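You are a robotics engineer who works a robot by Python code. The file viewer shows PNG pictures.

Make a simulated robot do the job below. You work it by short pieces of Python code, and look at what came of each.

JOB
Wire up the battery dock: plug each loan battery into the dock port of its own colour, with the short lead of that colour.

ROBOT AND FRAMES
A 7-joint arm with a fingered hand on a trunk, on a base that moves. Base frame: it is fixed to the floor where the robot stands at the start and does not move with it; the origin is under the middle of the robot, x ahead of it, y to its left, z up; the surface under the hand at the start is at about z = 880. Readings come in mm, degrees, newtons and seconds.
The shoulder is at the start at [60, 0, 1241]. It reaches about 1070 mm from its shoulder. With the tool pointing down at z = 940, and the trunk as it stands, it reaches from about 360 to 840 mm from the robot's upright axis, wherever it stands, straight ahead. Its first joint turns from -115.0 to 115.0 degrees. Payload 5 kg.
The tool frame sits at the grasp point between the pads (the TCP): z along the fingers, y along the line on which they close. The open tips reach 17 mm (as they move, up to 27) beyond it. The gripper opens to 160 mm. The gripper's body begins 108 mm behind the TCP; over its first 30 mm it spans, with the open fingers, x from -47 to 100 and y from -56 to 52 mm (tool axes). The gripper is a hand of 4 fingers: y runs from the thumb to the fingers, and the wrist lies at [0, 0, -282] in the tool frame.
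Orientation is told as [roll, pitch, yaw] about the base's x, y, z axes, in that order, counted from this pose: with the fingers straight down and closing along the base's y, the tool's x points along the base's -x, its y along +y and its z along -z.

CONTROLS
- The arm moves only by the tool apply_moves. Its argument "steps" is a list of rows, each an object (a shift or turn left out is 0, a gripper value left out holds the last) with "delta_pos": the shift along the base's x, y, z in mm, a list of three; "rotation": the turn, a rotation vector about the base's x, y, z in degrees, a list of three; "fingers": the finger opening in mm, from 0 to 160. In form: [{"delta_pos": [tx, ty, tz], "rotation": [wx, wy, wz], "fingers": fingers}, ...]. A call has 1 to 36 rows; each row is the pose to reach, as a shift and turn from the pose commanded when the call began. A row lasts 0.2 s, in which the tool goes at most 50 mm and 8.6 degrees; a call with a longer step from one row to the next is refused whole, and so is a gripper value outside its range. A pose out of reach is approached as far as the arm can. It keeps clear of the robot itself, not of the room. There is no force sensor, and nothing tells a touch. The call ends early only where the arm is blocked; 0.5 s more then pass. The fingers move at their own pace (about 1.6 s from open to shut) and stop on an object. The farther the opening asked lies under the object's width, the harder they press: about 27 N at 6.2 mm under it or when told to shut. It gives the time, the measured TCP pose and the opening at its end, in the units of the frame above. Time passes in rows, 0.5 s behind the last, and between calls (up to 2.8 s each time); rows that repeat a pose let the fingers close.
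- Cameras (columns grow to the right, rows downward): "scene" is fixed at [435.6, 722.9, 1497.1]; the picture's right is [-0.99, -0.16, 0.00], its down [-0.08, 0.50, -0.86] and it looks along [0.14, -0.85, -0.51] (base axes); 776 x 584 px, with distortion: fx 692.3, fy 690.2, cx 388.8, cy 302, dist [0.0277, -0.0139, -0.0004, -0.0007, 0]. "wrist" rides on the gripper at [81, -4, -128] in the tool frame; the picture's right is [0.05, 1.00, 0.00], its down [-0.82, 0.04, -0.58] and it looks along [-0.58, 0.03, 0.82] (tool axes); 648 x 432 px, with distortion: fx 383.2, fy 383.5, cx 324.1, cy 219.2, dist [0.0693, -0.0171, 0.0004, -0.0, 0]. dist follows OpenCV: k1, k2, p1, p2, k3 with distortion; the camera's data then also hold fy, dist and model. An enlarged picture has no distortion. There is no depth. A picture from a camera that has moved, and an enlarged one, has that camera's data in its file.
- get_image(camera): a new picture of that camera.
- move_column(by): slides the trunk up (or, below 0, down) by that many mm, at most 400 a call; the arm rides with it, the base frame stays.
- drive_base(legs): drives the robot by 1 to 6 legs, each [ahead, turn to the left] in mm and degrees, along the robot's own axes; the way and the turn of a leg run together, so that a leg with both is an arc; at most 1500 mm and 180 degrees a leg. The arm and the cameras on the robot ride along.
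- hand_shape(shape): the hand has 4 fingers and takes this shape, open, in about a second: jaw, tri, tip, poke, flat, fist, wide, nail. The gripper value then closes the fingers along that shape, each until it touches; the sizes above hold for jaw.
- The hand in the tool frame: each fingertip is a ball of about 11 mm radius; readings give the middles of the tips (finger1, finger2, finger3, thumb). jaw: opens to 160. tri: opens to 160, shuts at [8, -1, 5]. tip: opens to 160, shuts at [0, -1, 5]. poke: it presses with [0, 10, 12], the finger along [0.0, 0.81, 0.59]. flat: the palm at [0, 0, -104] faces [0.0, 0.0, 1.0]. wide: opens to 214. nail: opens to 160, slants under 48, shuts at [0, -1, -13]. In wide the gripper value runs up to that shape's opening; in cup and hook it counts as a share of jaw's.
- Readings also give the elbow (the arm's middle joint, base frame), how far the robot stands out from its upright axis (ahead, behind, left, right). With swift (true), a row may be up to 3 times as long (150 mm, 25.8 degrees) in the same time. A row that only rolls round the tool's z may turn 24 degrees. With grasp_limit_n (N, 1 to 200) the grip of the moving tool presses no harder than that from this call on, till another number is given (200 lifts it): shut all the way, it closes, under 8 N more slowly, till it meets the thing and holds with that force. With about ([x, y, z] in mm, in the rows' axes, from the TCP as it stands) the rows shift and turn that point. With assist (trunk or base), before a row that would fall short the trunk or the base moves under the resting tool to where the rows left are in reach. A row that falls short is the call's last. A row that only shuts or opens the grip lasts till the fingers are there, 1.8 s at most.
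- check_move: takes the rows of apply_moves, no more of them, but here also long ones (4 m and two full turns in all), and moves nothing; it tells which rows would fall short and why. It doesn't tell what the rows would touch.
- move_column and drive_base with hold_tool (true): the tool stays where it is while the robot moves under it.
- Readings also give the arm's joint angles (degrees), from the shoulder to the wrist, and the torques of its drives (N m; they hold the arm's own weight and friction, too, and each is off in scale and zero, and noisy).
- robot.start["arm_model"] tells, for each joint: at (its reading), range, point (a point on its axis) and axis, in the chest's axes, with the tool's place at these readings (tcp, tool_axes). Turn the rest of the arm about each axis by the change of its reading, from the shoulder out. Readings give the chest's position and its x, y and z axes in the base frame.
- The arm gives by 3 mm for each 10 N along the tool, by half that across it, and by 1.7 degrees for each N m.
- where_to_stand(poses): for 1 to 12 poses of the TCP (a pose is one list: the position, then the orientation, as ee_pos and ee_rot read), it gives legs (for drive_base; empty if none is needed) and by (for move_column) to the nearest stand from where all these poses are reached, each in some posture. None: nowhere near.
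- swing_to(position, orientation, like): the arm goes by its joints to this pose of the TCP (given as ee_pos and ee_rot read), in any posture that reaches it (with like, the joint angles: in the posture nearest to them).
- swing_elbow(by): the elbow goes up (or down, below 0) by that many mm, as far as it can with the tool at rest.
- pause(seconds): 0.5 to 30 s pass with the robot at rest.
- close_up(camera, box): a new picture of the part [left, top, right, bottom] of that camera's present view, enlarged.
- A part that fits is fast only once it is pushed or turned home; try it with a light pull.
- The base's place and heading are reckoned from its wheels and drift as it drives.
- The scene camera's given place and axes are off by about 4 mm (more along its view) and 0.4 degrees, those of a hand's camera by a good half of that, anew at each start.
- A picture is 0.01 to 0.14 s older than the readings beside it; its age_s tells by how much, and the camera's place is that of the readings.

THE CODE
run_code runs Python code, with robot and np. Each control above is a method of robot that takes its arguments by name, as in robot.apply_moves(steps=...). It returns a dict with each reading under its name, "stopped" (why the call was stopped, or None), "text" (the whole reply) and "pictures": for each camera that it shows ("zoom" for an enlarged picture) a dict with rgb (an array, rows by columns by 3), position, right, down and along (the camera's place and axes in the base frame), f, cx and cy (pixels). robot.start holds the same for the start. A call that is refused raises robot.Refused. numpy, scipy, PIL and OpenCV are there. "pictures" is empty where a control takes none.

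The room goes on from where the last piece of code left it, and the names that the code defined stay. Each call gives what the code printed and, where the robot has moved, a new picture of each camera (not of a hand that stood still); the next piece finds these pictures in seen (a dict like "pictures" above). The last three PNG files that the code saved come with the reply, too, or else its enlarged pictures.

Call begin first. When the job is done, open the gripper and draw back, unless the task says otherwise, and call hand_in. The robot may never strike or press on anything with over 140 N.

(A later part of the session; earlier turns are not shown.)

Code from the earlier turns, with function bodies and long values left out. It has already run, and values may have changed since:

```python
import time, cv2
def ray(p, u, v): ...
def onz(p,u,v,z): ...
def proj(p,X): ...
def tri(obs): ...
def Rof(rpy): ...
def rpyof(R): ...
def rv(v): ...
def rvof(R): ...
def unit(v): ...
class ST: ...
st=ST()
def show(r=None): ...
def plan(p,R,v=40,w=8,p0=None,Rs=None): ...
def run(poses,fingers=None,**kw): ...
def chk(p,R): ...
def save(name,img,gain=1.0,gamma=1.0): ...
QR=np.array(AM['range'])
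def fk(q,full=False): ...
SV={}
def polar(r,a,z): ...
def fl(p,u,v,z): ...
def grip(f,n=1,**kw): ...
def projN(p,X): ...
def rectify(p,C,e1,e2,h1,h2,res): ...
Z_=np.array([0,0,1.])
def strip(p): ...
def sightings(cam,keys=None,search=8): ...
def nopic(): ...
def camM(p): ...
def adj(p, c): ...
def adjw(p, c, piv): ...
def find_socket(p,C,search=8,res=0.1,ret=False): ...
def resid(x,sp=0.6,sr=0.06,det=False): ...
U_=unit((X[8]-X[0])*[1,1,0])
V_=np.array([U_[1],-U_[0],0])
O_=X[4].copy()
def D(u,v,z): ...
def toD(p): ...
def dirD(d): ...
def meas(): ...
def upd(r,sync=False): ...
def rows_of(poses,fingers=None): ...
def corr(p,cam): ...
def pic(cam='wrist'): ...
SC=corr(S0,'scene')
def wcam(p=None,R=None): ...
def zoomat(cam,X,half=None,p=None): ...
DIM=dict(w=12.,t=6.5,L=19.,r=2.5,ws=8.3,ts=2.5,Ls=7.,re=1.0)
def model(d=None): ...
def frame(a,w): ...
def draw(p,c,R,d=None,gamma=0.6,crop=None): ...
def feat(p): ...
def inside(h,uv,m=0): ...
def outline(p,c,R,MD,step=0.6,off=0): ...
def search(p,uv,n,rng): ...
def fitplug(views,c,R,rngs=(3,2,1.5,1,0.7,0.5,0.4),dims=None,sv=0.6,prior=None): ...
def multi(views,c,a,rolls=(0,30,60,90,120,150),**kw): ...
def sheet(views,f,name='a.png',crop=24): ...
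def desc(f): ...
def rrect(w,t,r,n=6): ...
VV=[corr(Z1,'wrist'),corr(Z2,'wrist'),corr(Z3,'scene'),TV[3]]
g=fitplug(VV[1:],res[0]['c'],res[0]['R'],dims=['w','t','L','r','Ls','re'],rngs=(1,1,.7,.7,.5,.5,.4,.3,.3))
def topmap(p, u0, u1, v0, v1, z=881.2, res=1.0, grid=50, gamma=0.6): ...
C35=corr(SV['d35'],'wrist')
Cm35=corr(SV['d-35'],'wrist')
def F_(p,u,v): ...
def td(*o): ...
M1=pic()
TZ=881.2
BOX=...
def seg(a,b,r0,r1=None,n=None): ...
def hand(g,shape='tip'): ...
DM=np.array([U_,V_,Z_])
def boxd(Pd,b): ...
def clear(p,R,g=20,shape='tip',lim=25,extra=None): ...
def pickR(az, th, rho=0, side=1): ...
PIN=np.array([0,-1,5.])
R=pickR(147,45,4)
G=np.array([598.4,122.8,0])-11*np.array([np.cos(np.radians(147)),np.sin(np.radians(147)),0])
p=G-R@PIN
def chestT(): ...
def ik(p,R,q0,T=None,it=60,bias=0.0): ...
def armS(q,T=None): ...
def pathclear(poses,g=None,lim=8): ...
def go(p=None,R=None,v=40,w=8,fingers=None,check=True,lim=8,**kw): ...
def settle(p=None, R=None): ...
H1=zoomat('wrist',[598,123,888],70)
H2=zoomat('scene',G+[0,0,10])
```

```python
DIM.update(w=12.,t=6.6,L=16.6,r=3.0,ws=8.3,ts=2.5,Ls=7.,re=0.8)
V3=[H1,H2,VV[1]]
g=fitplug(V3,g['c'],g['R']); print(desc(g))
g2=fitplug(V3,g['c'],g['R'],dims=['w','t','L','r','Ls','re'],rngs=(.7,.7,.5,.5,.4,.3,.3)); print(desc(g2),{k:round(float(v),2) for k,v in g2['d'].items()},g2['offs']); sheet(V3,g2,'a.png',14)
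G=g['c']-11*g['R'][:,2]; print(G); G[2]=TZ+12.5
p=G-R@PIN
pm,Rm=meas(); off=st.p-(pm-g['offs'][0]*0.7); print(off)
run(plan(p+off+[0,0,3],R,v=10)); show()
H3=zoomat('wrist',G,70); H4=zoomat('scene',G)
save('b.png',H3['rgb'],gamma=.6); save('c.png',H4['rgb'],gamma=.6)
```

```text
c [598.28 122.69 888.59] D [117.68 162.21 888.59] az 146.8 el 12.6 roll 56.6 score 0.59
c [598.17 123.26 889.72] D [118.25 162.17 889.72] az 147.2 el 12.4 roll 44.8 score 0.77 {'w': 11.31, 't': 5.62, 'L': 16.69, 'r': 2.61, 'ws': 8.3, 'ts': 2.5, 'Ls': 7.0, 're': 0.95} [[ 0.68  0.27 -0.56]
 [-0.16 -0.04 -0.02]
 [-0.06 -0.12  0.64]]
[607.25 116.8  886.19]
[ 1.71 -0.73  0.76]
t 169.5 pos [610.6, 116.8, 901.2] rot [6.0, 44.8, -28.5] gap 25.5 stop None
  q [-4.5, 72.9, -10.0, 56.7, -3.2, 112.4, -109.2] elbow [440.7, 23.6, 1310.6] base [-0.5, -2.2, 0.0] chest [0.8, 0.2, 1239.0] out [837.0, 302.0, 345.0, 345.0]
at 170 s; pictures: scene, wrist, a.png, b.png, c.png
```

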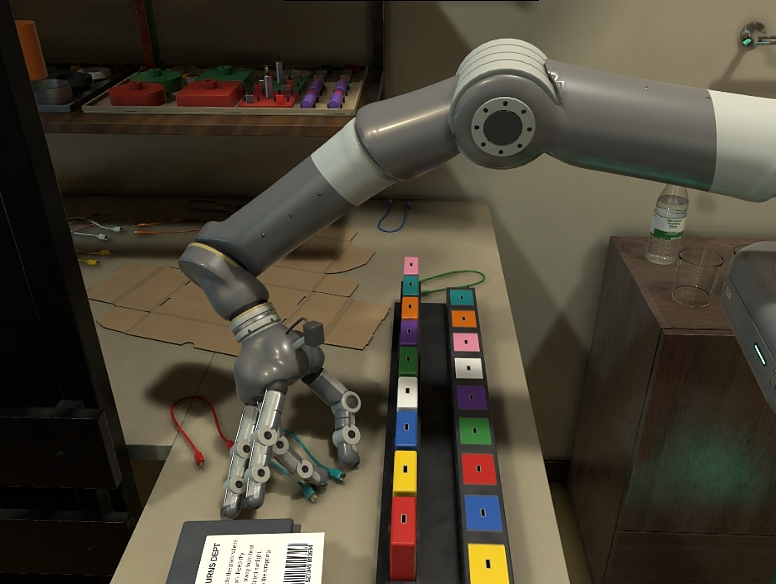

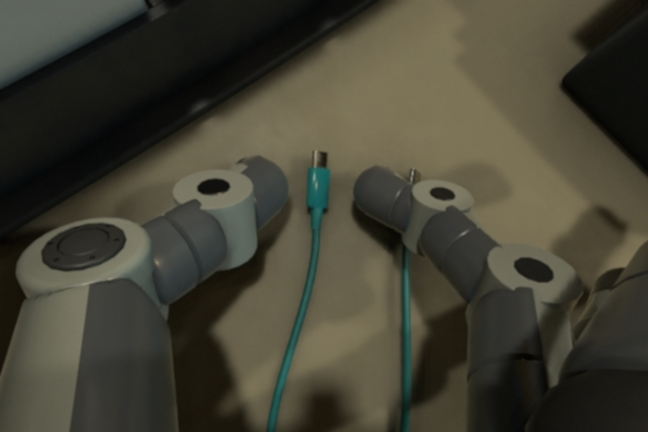

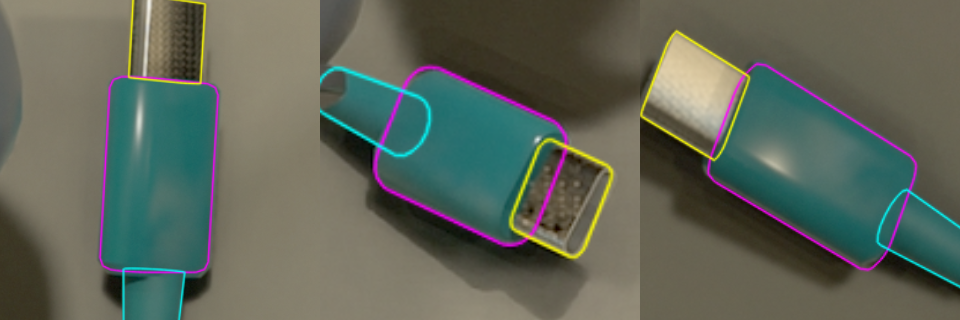

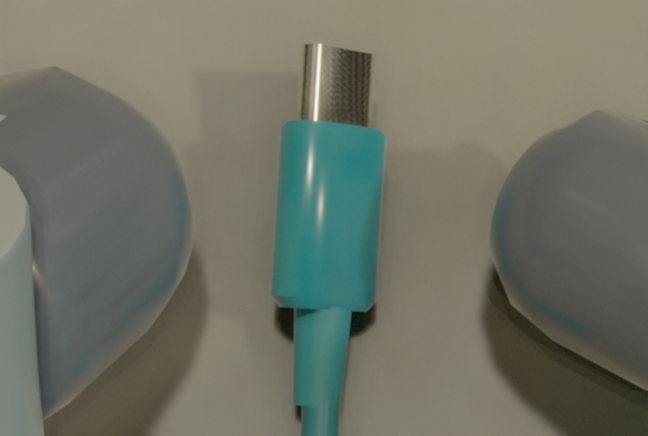

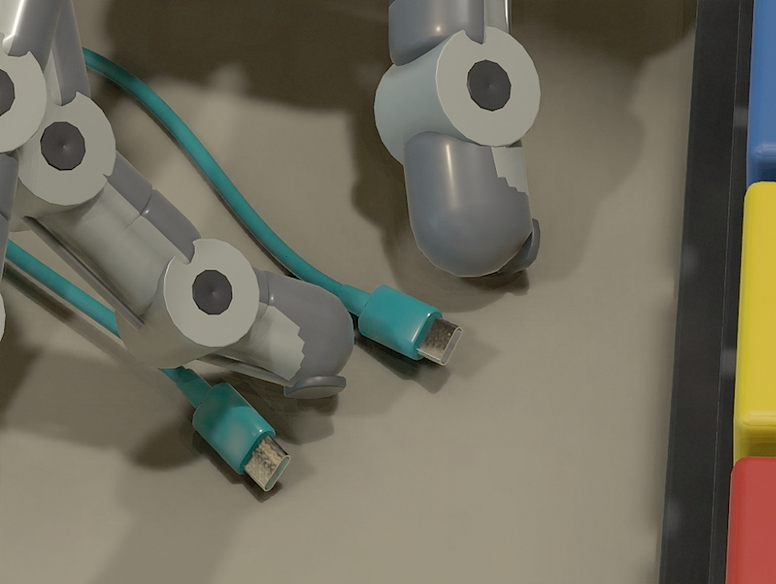

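```python
def force(r=None,ref=None):
    r=r or st.last; q=r['joint angles']; cp,cR=chestT(); pp,RR,pts,axs=fk(q,True)
    J=np.cross(axs,pp-pts)/1000; dt=np.array(r['joint torques'])-np.array(ref['joint torques'])
    return -cR@np.linalg.lstsq(J,dt,rcond=None)[0]
ref=st.last
for i in range(4):
    run([(st.p+[0,0,-1.5],st.R)]); print(st.p[2],meas()[0],force(ref=ref),st.last['joint torques'],st.last['fingertips'])
H3=zoomat('wrist',G,70); H4=zoomat('scene',G)
save('b.png',H3['rgb'],gamma=.6); save('c.png',H4['rgb'],gamma=.6)
```

```text
899.5521759124091 [612.  116.1 901. ] [-0.46 -0.34  2.99] [0.45, -30.93, -1.31, -8.84, 0.65, 1.04, -0.06] [[29.8, 124.3, -13.4], [-0.5, 23.0, 5.6], [-29.6, 124.8, -14.6], [0.4, -25.7, 3.5]]
898.0521759124091 [612.  116.1 900.8] [-1.18 -0.73  7.1 ] [0.57, -28.91, -1.13, -8.35, 0.51, 0.2, -0.18] [[29.8, 124.3, -13.4], [-0.5, 23.0, 5.6], [-29.6, 124.8, -14.6], [0.4, -25.7, 3.5]]
896.5521759124091 [611.9 115.9 900.5] [-1.49 -0.7   9.6 ] [0.22, -27.79, -1.75, -7.86, 0.41, -0.52, -0.26] [[29.8, 124.3, -13.4], [-0.5, 23.0, 5.6], [-29.6, 124.8, -14.6], [0.3, -25.0, 3.9]]
895.0521759124091 [612.2 116.  899.8] [-2.54 -0.65 12.78] [0.76, -26.22, -1.66, -7.83, 0.23, -0.98, -0.3] [[29.8, 124.3, -13.4], [-0.5, 23.0, 5.6], [-29.6, 124.8, -14.6], [0.3, -25.0, 3.9]]
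at 171 s; pictures: scene, wrist, b.png, c.png
```

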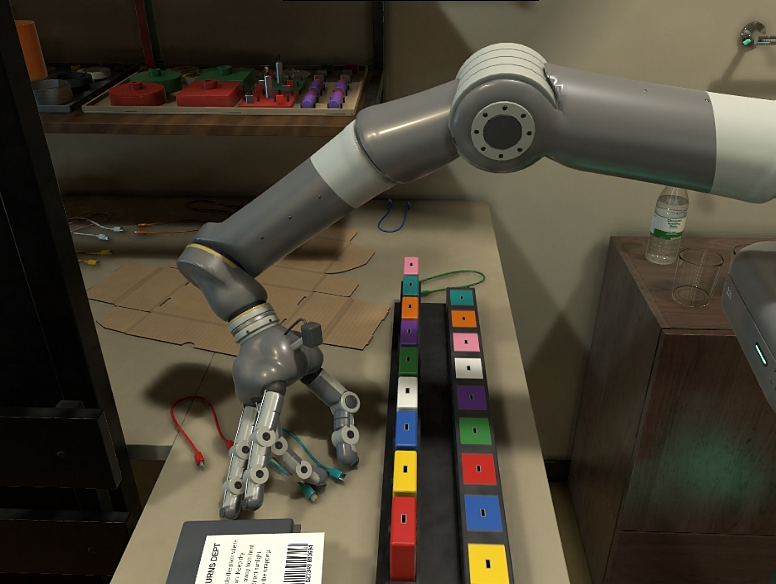

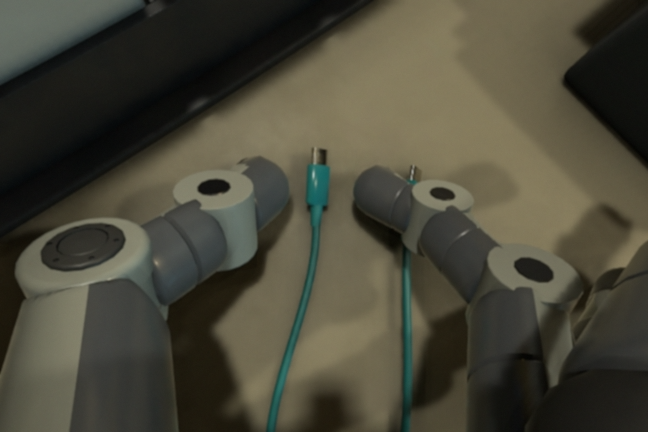

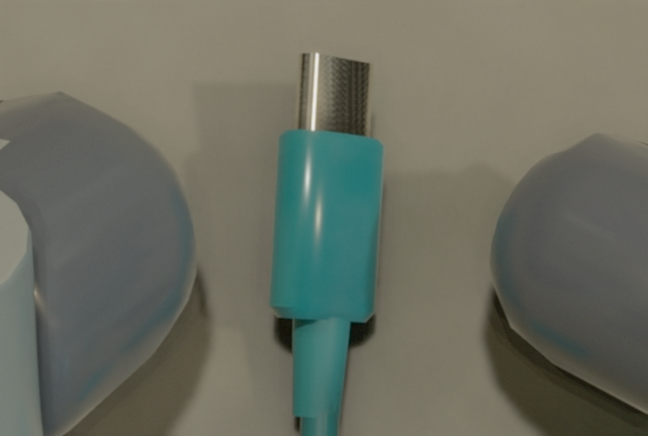

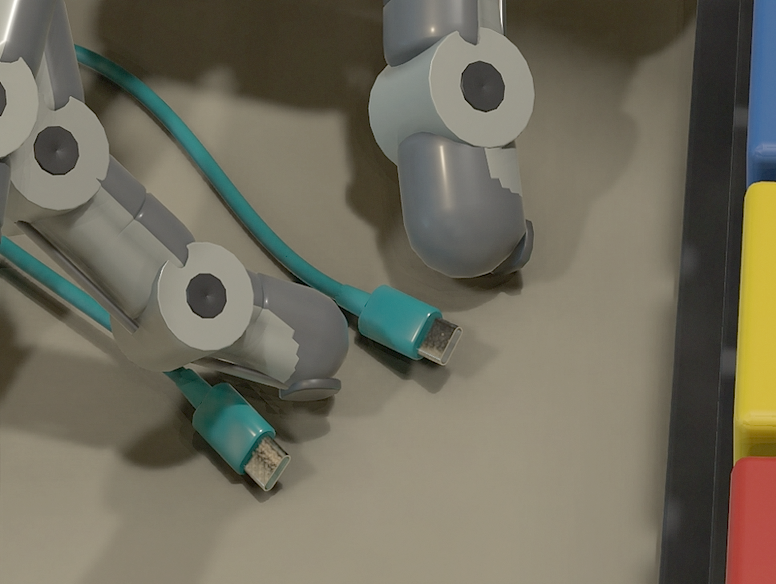

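```python
run([(st.p+[0,0,4.5],st.R)])
r=grip(2,1,grasp_limit_n=4); print(r['text'])
H3=zoomat('wrist',G,70); H4=zoomat('scene',G)
save('b.png',H3['rgb'],gamma=.6); save('c.png',H4['rgb'],gamma=.6)
```

```text
clock: 173.2
ee_pos: [612.2, 116.2, 899.6]
ee_rot: [5.8, 44.8, -28.6]
finger_gap: 0.0
shape: tip
fingertips: [[29.7, 119.7, -10.9], [0.6, 6.9, 6.5], [-30.4, 119.1, -10.5], [0.7, -12.9, 3.6]]
joint angles: [-4.5, 73.2, -10.0, 56.2, -3.3, 112.5, -109.0]
joint torques: [0.44, -31.39, -1.06, -8.71, 0.72, 1.23, -0.08]
elbow: [439.8, 23.4, 1312.5]
joints allow a turn about the tool's z of: [330.0, -90.0]
trunk travel left (down, up): [-850.0, 140.0]
robot x, y, heading: [-0.5, -2.2, 0.0]
stands out: [838.0, 302.0, 345.0, 345.0]
chest position: [-0.0, 0.3, 1239.0]
chest axes: [[1.0, 0.0, -0.0001], [0.0, 1.0, -0.0001], [0.0001, 0.0001, 1.0]]
at 173 s; pictures: scene, wrist, b.png, c.png
```

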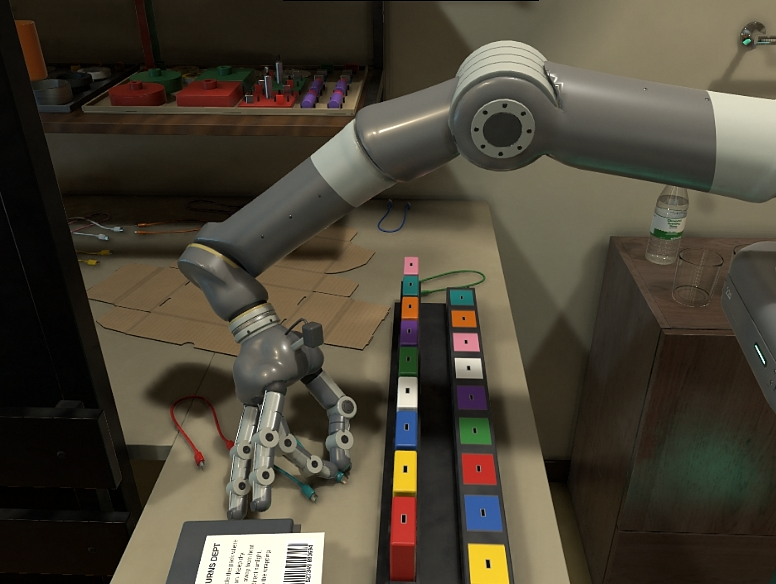

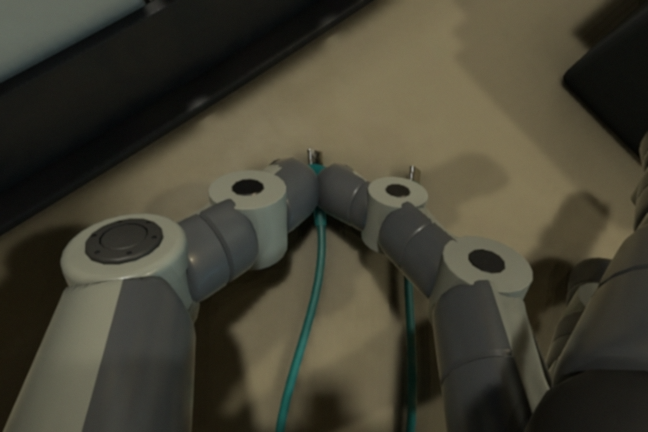

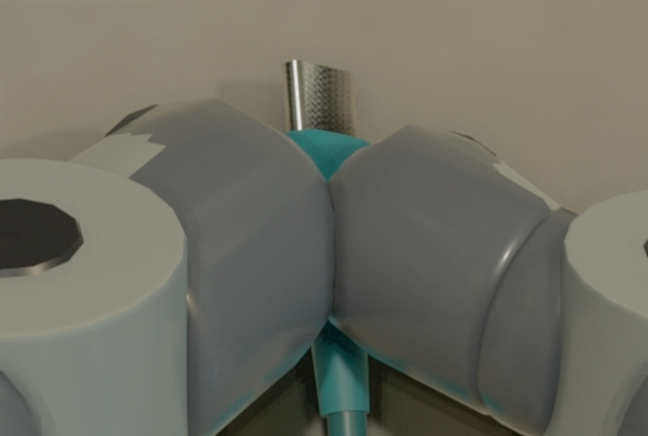

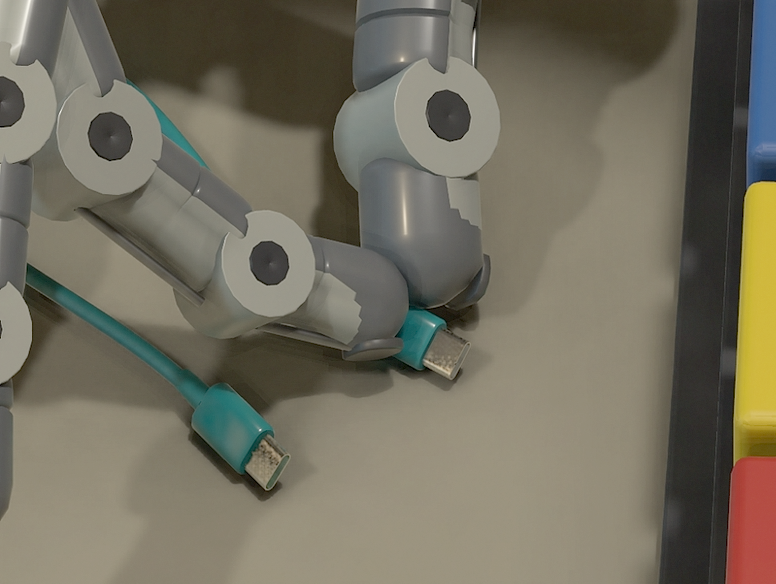

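```python
run(plan(st.p+[0,0,16],st.R,v=8)); show()
H4=zoomat('scene',G); save('c.png',H4['rgb'],gamma=.6)
```

```text
t 174.3 pos [613.1, 115.1, 915.1] rot [5.8, 44.8, -28.6] gap 0.0 stop None
  q [-4.4, 71.5, -9.8, 57.1, -4.2, 113.5, -109.2] elbow [438.7, 21.0, 1327.8] base [-0.5, -2.2, 0.0] chest [-0.0, 0.3, 1238.9] out [839.0, 302.0, 345.0, 345.0]
at 174 s; pictures: scene, wrist, c.png
```

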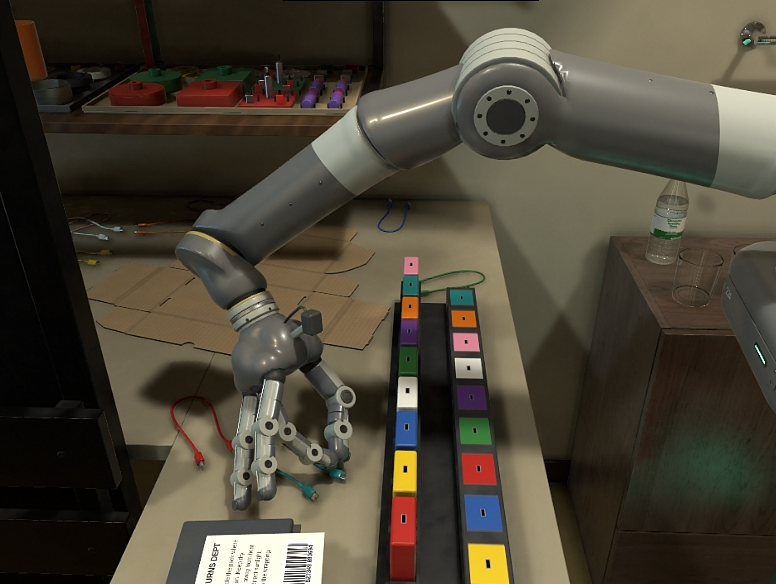

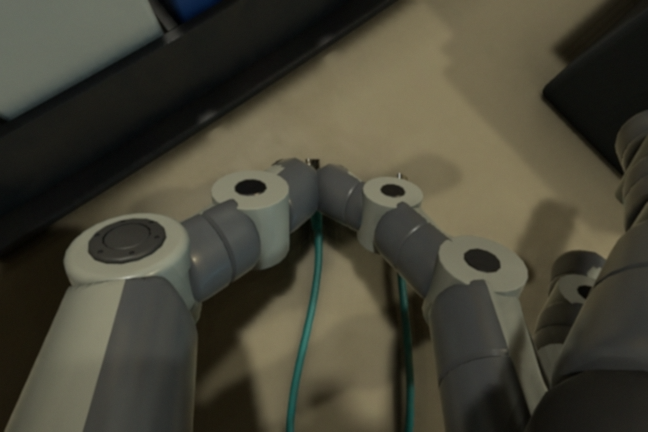

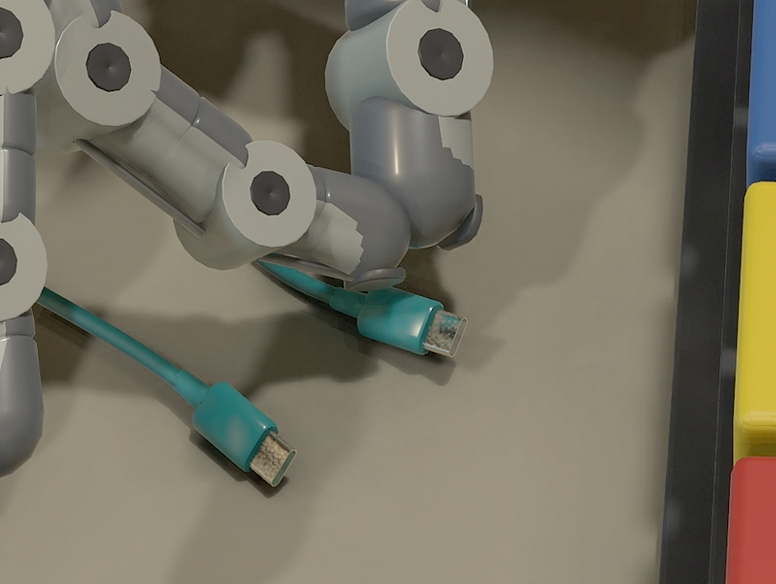

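```python
DIM.update(w=11.5,t=5.8,L=16.7,r=2.7,ws=8.3,ts=2.5,Ls=7.,re=0.9)
def azof(a): return np.degrees(np.arctan2(a[1],a[0]))
def touchdown(d=(0,0,-1),step=1.5,fmax=2.5,n=12,verbose=True):
    d=unit(d); ref=st.last; p0=meas()[0]
    for i in range(n):
        run([(st.p+d*step,st.R)]); F=force(ref=ref)
        if verbose: print('  td',round((i+1)*step,1),'moved',round(float((meas()[0]-p0)@d),1),'F',F)
        if -F@d>fmax: return True
    return False
go(p=st.p+[0,0,60],check=False); go(p=st.p+[30,0,40],R=pickR(150,0,0)); upd(robot.hand_shape(shape='nail')); grip(20,1)
go(p=[607,118,TZ+45],lim=3); show()
H1=zoomat('wrist',[598,123,888],70); H2=zoomat('scene',G)
g=fitplug([H1,H2],g['c'],g['R']); print(desc(g)); sheet([H1,H2],g,'a.png',16)
```

```text
t 182.1 pos [607.0, 120.5, 927.9] rot [0.0, -0.2, -30.1] gap 20.2 stop None
  q [-30.8, 45.2, -23.9, 100.2, 14.2, 46.7, -79.3] elbow [325.5, 139.5, 1488.5] base [-0.5, -2.2, 0.0] chest [0.4, 0.9, 1240.4] out [713.0, 302.0, 345.0, 345.0]
c [598.07 119.54 887.62] D [114.58 161.62 887.62] az 155.0 el 11.8 roll 39.2 score 0.62
at 182 s; pictures: scene, wrist, a.png
```

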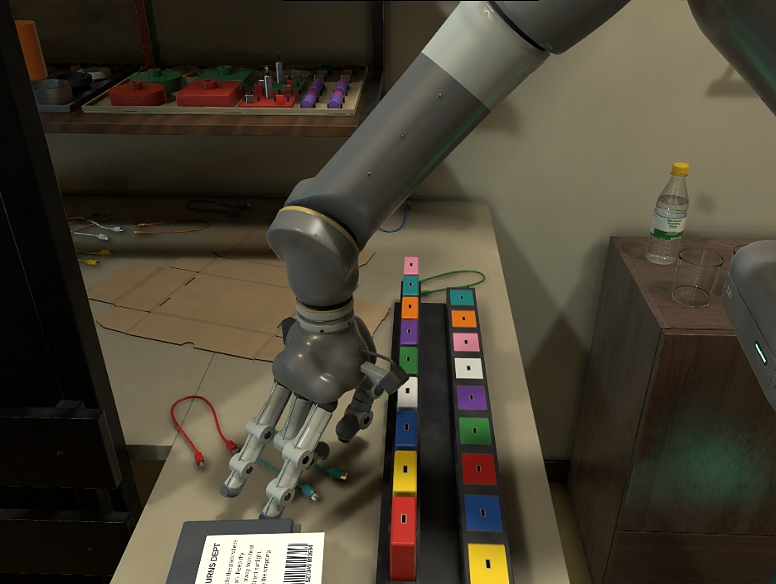

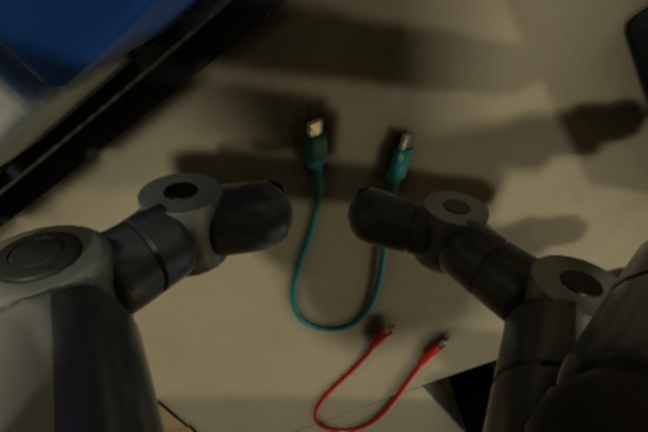

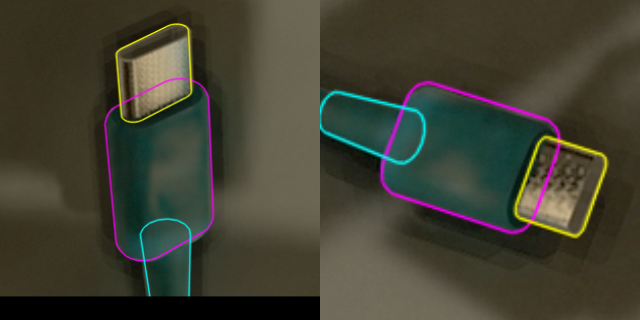

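```python
G=g['c']-9*g['R'][:,2]; R=pickR(azof(g['R'][:,2]),0,0); G[2]=TZ+5
pm,Rm=meas(); off=st.p-(pm+g['offs'][0]*-0.7)
run(plan(G-R@[0,-1,0]+off,R,v=12)); show()
touchdown(); 
r=grip(0,1,grasp_limit_n=5); print(r['finger_gap'],r['fingertips'],r['ee_pos'])
H3=zoomat('wrist',G,70); save('a.png',H3['rgb'],gamma=.6)
run(plan(st.p+[0,0,32],st.R,v=8)); print(st.last['finger_gap'],st.last['fingertips'])
H3=zoomat('wrist',st.p,70); save('b.png',H3['rgb'],gamma=.6)
H4=zoomat('scene',st.p,90); save('c.png',H4['rgb'],gamma=.6)
```

```text
t 183.3 pos [607.8, 115.6, 885.5] rot [0.3, 0.2, -25.3] gap 19.9 stop None
  q [-27.0, 49.2, -19.7, 99.6, 15.8, 41.6, -83.7] elbow [348.3, 131.8, 1464.4] base [-0.5, -2.2, 0.0] chest [0.4, 0.8, 1240.4] out [704.0, 302.0, 345.0, 345.0]
  td 1.5 moved 2.7 F [-0.64  3.67 -2.54]
  td 3.0 moved 4.1 F [-1.11  1.55 -1.62]
  td 4.5 moved 5.6 F [-0.77 -0.71 -3.22]
  td 6.0 moved 6.5 F [-0.05 -0.61 -2.22]
  td 7.5 moved 6.1 F [-1.42  0.59  0.94]
  td 9.0 moved 6.5 F [-1.68 -0.35  2.25]
  td 10.5 moved 8.0 F [-1.66 -1.88  4.85]
11.3 [[30.0, 119.8, -11.1], [-0.2, 15.2, -12.0], [-29.9, 125.7, -14.7], [-0.6, -17.4, -13.5]] [607.6, 117.7, 878.7]
4.2 [[29.9, 105.1, -1.2], [0.5, 12.0, -12.4], [-30.4, 100.0, 2.1], [0.1, -14.9, -14.5]]
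at 193 s; pictures: scene, wrist, a.png, b.png, c.png
```

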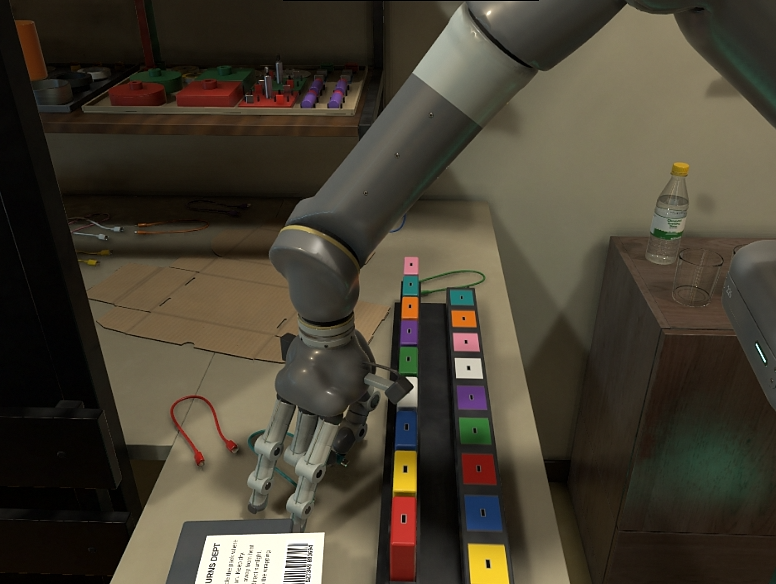

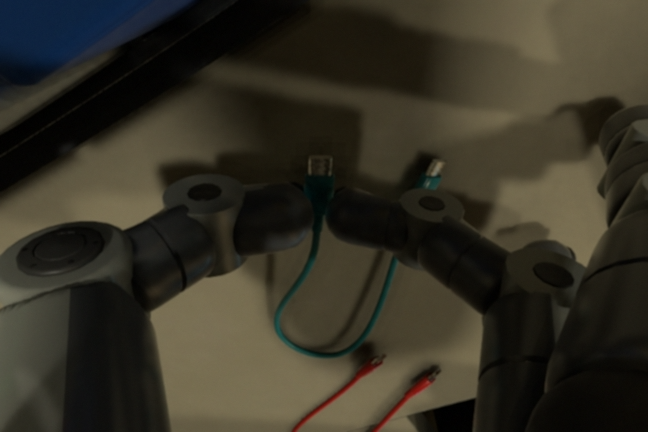

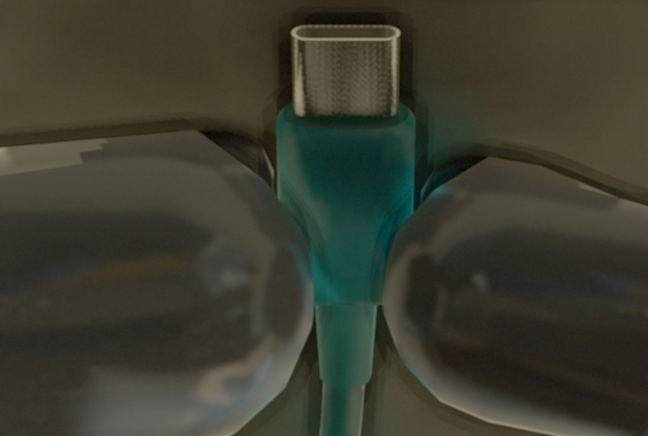

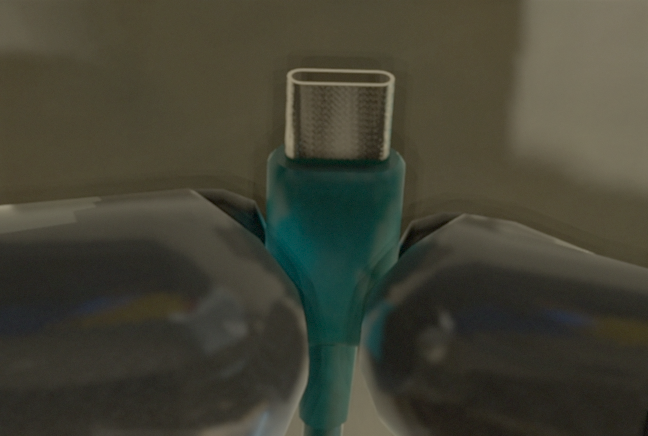

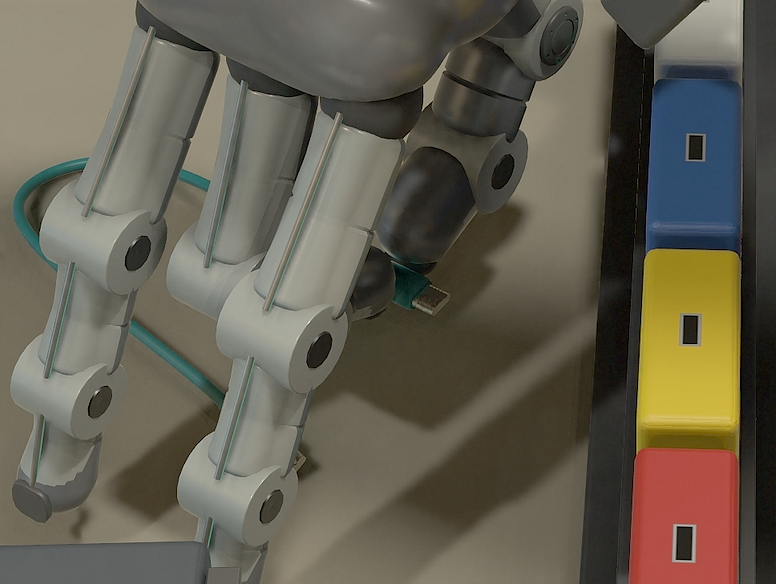

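```python
go(p=st.p+[0,0,30],v=10,check=False); go(p=st.p+[20,-30,150],v=25); print(st.last['finger_gap'],st.last['fingertips'])
go(p=D(60,200,1100),R=pickR(97,0,0),v=25); show()
H4=zoomat('scene',st.p+[0,0,-30],150); save('a.png',H4['rgb'],gamma=.6)
H4=zoomat('scene',st.p,55); save('b.png',H4['rgb'],gamma=.6)
```

```text
3.3 [[29.9, 101.3, 0.3], [0.5, 12.0, -12.4], [-30.4, 100.0, 2.1], [0.1, -14.9, -14.5]]
t 198.0 pos [642.9, 71.0, 1101.9] rot [0.2, -0.1, -82.8] gap 3.3 stop None
  q [-37.6, 37.4, -43.5, 91.0, 7.4, 73.9, -40.9] elbow [281.2, 133.6, 1528.6] base [-0.5, -2.2, 0.0] chest [1.1, -0.7, 1241.0] out [760.0, 302.0, 345.0, 345.0]
at 200 s; pictures: scene, wrist, a.png, b.png
```

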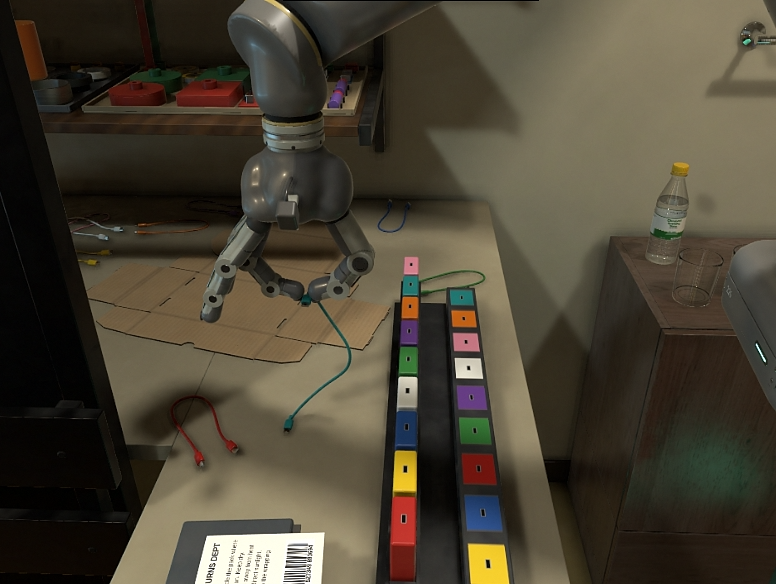

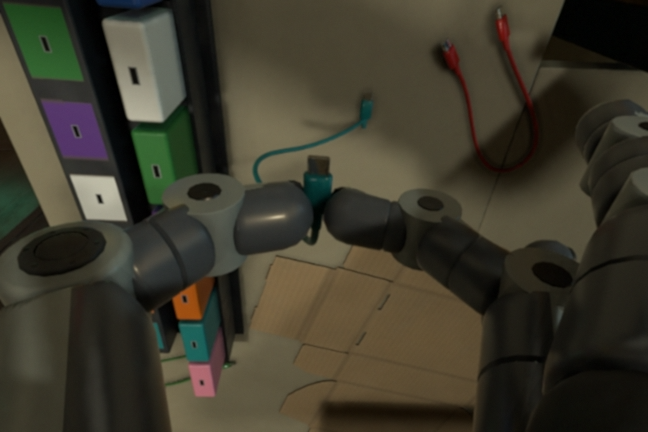

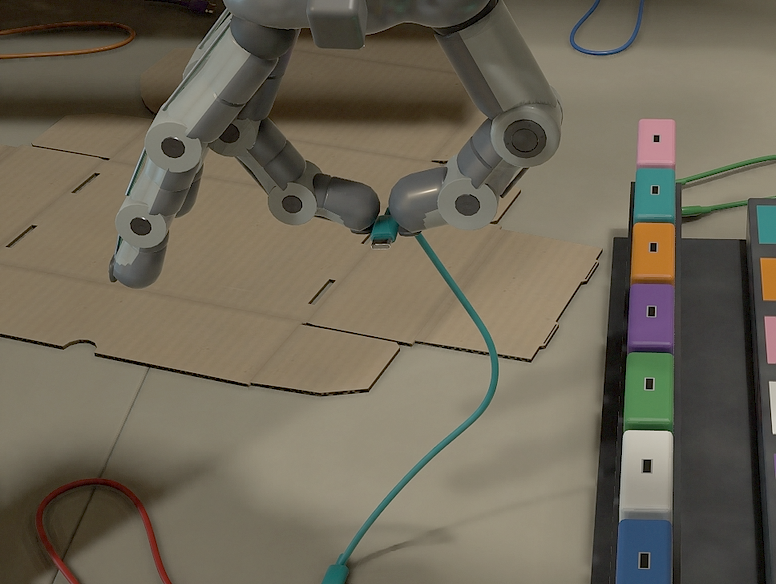

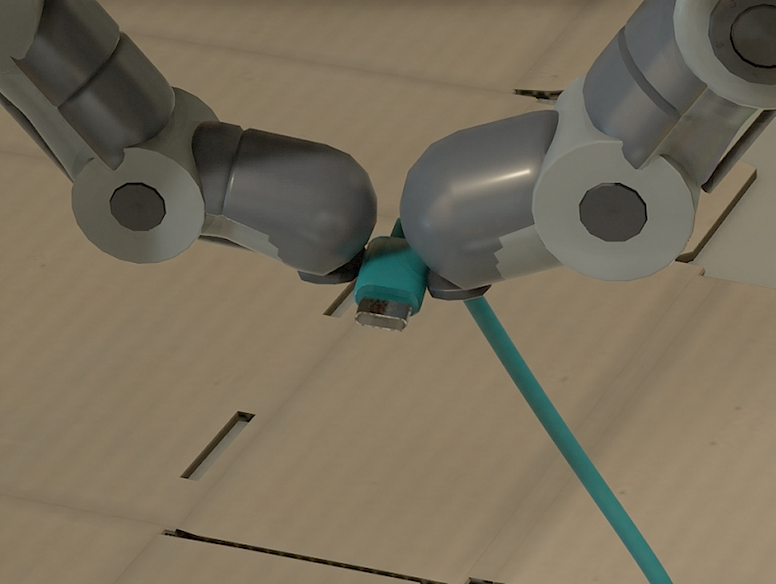

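```python
r=grip(0,2,grasp_limit_n=12); print(r['finger_gap'],r['fingertips'])
go(p=D(60,250,1150),R=pickR(187,0,0),v=25)
go(p=D(60,290,1180),R=pickR(187,-45,0),v=25); go(p=D(60,320,1180),R=pickR(187,-88,0),v=25); show(); print(st.last['fingertips'])
H4=zoomat('scene',st.p+[0,0,0],130); save('a.png',H4['rgb'],gamma=.6)
H3=zoomat('wrist',st.p,70); save('b.png',H3['rgb'],gamma=.6)
```

```text
2.6 [[30.7, 96.8, 4.0], [0.5, 12.0, -12.4], [-30.6, 95.3, 3.6], [-0.8, -14.9, -12.5]]
t 210.6 pos [762.4, 84.0, 1181.1] rot [-1.4, -88.2, 8.3] gap 2.2 stop None
  q [12.0, 35.3, 21.0, 125.3, 21.1, -78.8, -79.3] elbow [313.3, -36.7, 1534.7] base [-0.5, -2.2, 0.0] chest [0.6, 0.2, 1242.4] out [770.0, 302.0, 345.0, 345.0]
[[29.2, 94.9, 3.5], [-0.1, 11.1, -10.4], [-29.0, 94.1, 3.8], [-0.1, -13.9, -13.8]]
at 212 s; pictures: scene, wrist, a.png, b.png
```

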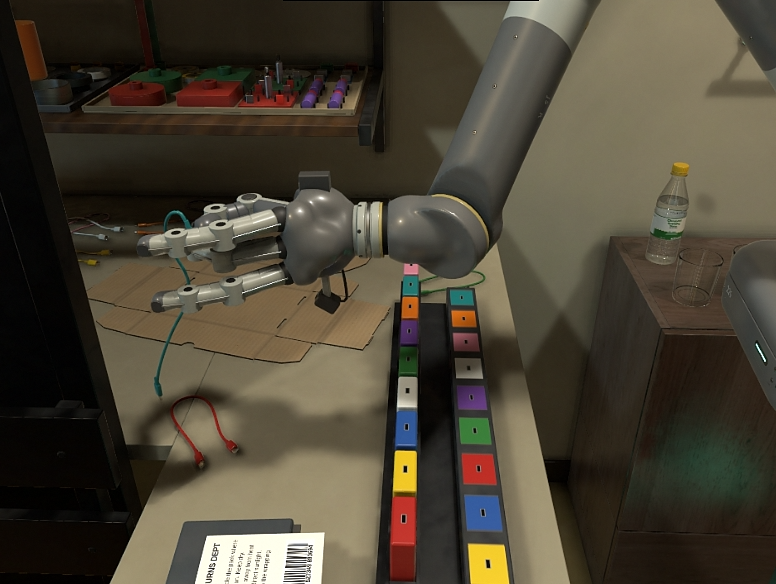

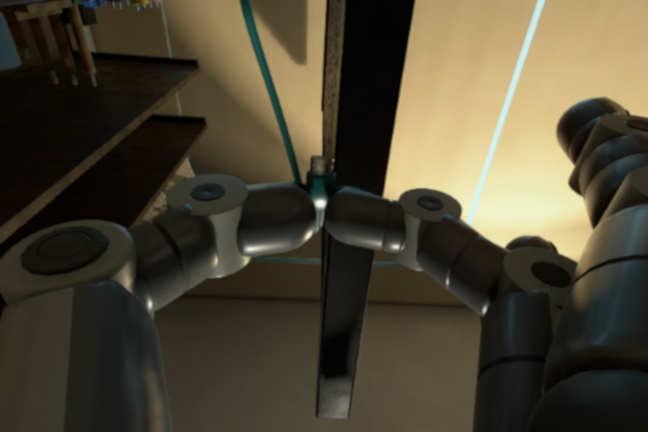

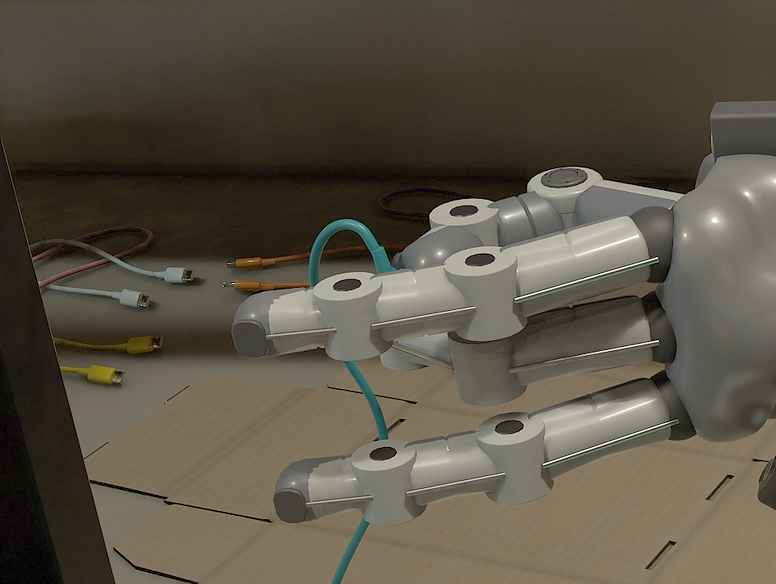

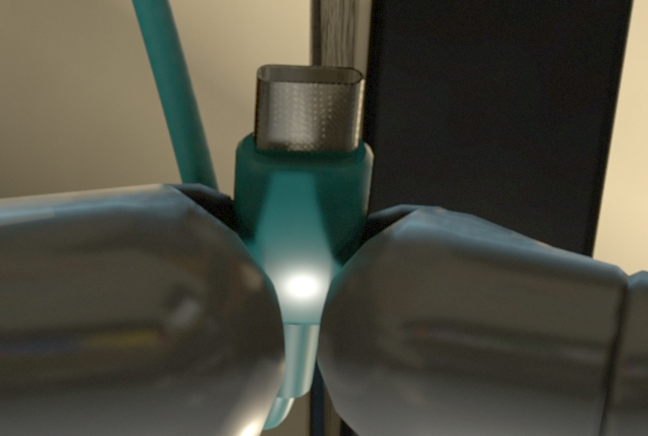

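```python
OUT=[125,-14]
_hand=hand
def hand(g,shape='tip'):
    P=_hand(g,shape); o=st.last['fingertips']; S=[]
    for x,t in ((30,o[0]),(-30,o[2])):
        k=np.clip((125-t[1])/30,0,2) if st.last['shape'] in('tip','nail') and t[1]>60 else 0
        a=[x,125-30*k,-14+18*k]; b=[x,108-18*k,-35+10*k]; c=[x,82-9*k,-65+5*k]
        S+=seg(a,b,10,12)+seg(b,c,12,13)+seg(c,[x,42,-100],13,14)
    P['outer']=np.array(S); return P
go(p=D(40,290,1160),R=pickR(187,-45,0),v=25); go(p=D(0,260,1140),R=pickR(187,0,0),v=25)
go(p=D(-66,260,1130),v=25); go(p=D(-66,190,1030),v=20); go(p=D(-66,110,1020),R=pickR(187,0,12),v=15); go(p=D(-66,44,1005),v=12,lim=2); show(); print(st.last['fingertips'])
H4=zoomat('scene',st.p+[0,0,0],130); save('a.png',H4['rgb'],gamma=.6)
```

```text
t 223.4 pos [503.4, -74.7, 1004.2] rot [12.1, 0.1, 7.2] gap 0.1 stop None
  q [11.7, 25.8, -5.3, 117.6, 6.4, 50.5, -142.2] elbow [259.5, -44.1, 1572.8] base [-0.5, -2.2, 0.0] chest [0.4, 0.4, 1240.1] out [579.0, 302.0, 345.0, 345.0]
[[30.5, 106.9, -1.9], [0.1, 12.3, -8.7], [-30.4, 106.8, -2.2], [0.1, -6.9, -17.8]]
at 223 s; pictures: scene, wrist, a.png
```

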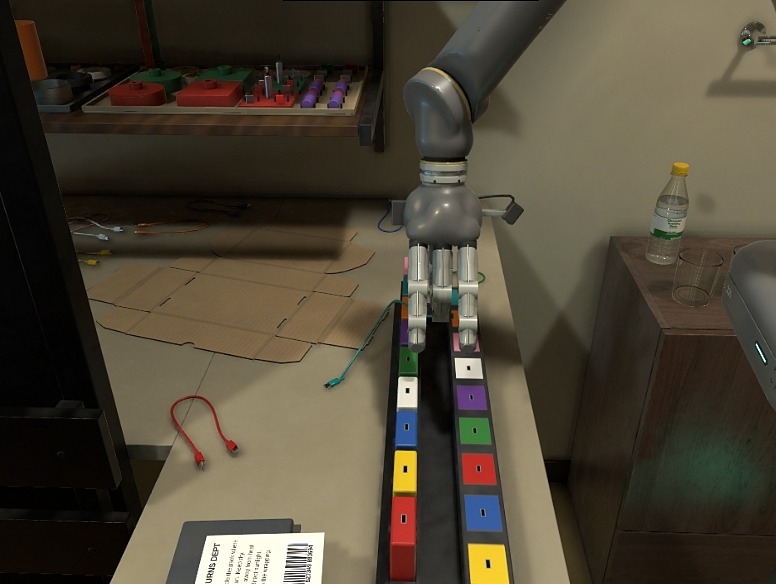

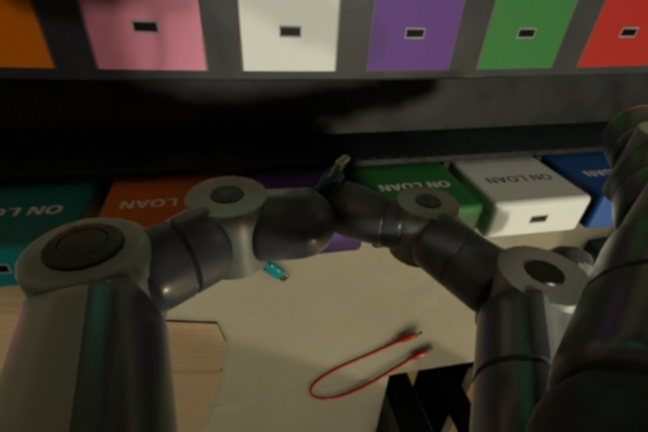

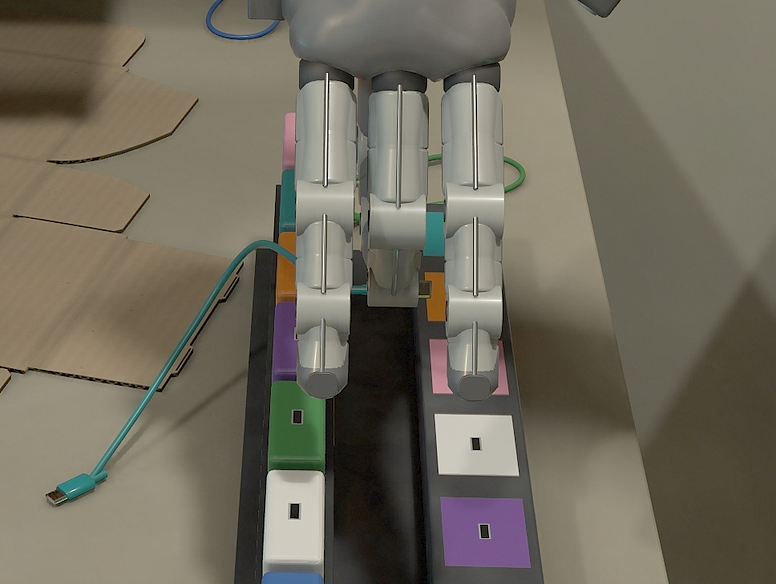

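```python
go(p=D(-60,36,992),v=8,check=False); r=grip(24,2); print(r['finger_gap'],r['fingertips'])
go(p=D(-60,30,1060),v=15,check=False); go(p=D(-130,0,1100),R=pickR(187,0,0),fingers=60)
H4=zoomat('scene',D(-66,80,960),110); save('a.png',H4['rgb'],gamma=.6)
H3=zoomat('wrist',D(-66,70,960),130); save('b.png',H3['rgb'],gamma=.6)
```

```text
23.5 [[29.9, 124.8, -15.2], [-0.2, 23.1, -11.2], [-29.8, 125.0, -14.9], [-0.3, -25.2, -14.4]]
at 228 s; pictures: scene, wrist, a.png, b.png
```

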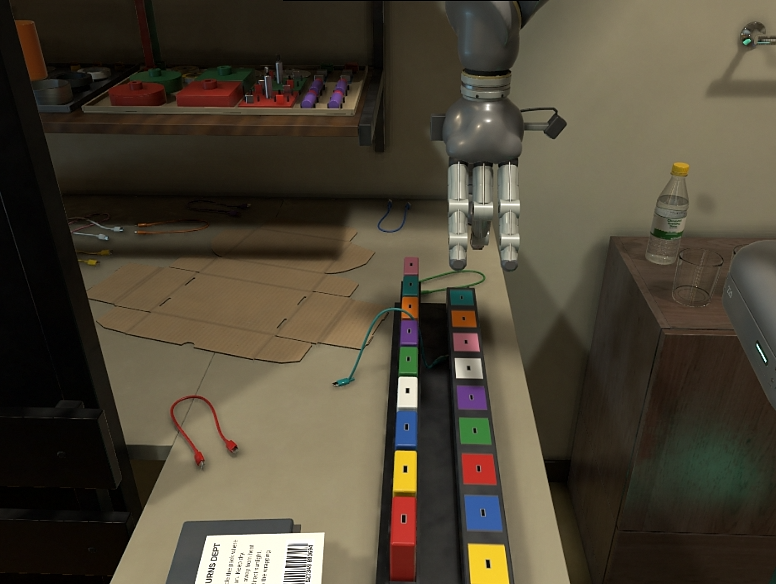

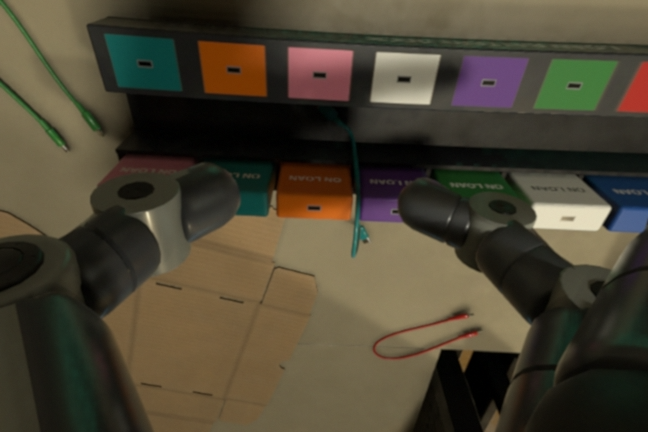

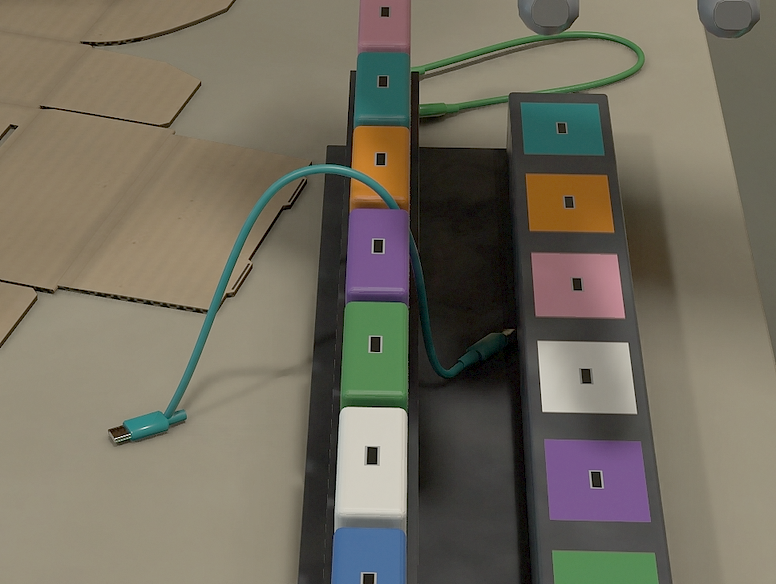

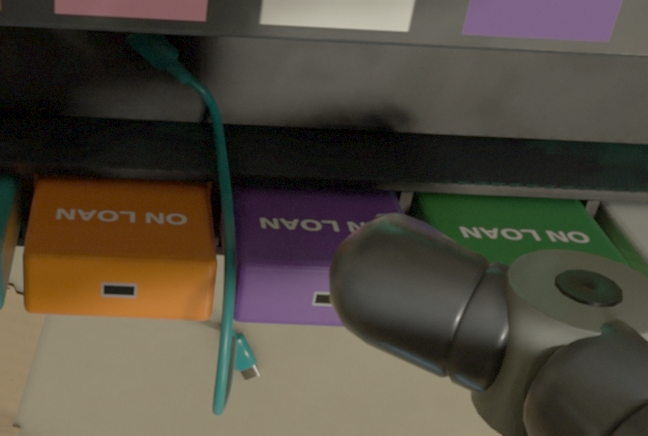

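```python
print('B rear',td((H4,167,420),(H3,240,338)),'B tip',td((H4,112,437),(H3,253,377)))
print('A tip',td((H4,513,331),(H3,128,38)),'A rear',td((H4,474,352),(H3,173,62)),'A relief',td((H4,458,368),(H3,191,80)))
def curve3d(pa,pts_a,pb,pts_b):
    pts_b=np.array(pts_b,float); t=np.linspace(0,len(pts_b)-1,400); B=np.c_[np.interp(t,range(len(pts_b)),pts_b[:,0]),np.interp(t,range(len(pts_b)),pts_b[:,1])]
    out=[]
    for u,v in pts_a:
        c=[tri([(pa,u,v),(pb,*b)]) for b in B]; X,e=min(c,key=lambda z:z[1][0]); out.append(X)
    return np.array(out)
# the arch lies nearly in a plane of constant u: intersect the scene rays with it
for u,v in [(458,368),(445,375),(428,345),(418,270),(405,225),(370,182),(325,168),(280,180),(245,230),(215,310),(185,380),(170,415)]:
    o,r=ray(H4,u,v); best=None
    ts=np.linspace(600,1100,500); Q=projN(H3,o+ts[:,None]*r)
    cur=np.array([(191,80),(207,97),(218,130),(227,200),(230,270),(226,340),(221,400),(219,412),(224,395),(232,350),(238,335)],float); t=np.linspace(0,len(cur)-1,300); B=np.c_[np.interp(t,range(len(cur)),cur[:,0]),np.interp(t,range(len(cur)),cur[:,1])]
    d=np.linalg.norm(Q[:,None]-B[None],axis=2).min(1); j=np.argmin(d); print((u,v),toD(o+ts[j]*r),round(d[j],1))
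```

```text
B rear (array([-77.94, 170.21, 885.  ]), [0.47, 0.47]) B tip (array([-69.05, 192.77, 882.89]), [0.22, 0.22])
A tip (array([-132.31,   29.18,  897.76]), [3.42, 3.42]) A rear (array([-116.98,   42.29,  895.06]), [0.78, 0.78]) A relief (array([-109.69,   49.44,  891.98]), [0.38, 0.38])
(458, 368) [-108.7    49.82  892.9 ] 0.4
(445, 375) [-102.95   55.36  893.27] 0.6
(428, 345) [-98.82  62.91 911.39] 1.2
(418, 270) [-98.8   67.8  948.57] 0.7
(405, 225) [-98.59  73.48 970.29] 1.0
(370, 182) [-99.87  87.8  989.5 ] 1.2
(325, 168) [-99.71 105.79 995.74] 0.7
(280, 180) [-99.04 123.77 990.15] 2.1
(245, 230) [-95.27 137.9  968.53] 0.1
(215, 310) [-90.72 150.5  932.32] 1.0
(185, 380) [-83.02 163.02 902.31] 0.6
(170, 415) [-79.55 169.42 886.77] 0.4
at 228 s; pictures: none, as the robot has not moved
```

```python
upd(robot.hand_shape(shape='tip')); grip(24,1)
A=D(-99.7,108,995.7); R=pickR(187,0,0)
go(p=A-R@PIN+[0,0,40],R=R); go(p=A-R@PIN+[0,0,12],v=15,lim=3); show()
H3=zoomat('wrist',A,70); H4=zoomat('scene',A); save('a.png',H3['rgb'],gamma=.6); save('b.png',H4['rgb'],gamma=.6)
print(projN(H3,A),projN(H4,A),meas()[0]-st.p)
```

```text
t 234.2 pos [571.2, -98.0, 1016.1] rot [-0.1, 0.2, 7.2] gap 23.9 stop None
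  q [4.1, 29.7, -8.1, 107.7, -7.5, 50.3, -125.8] elbow [282.9, -21.7, 1559.3] base [-0.5, -2.2, 0.0] chest [0.6, 0.4, 1240.1] out [635.0, 302.0, 345.0, 345.0]
[[337.67 244.79]] [[388.08 293.55]] [0.09 0.71 3.4 ]
at 234 s; pictures: scene, wrist, a.png, b.png
```

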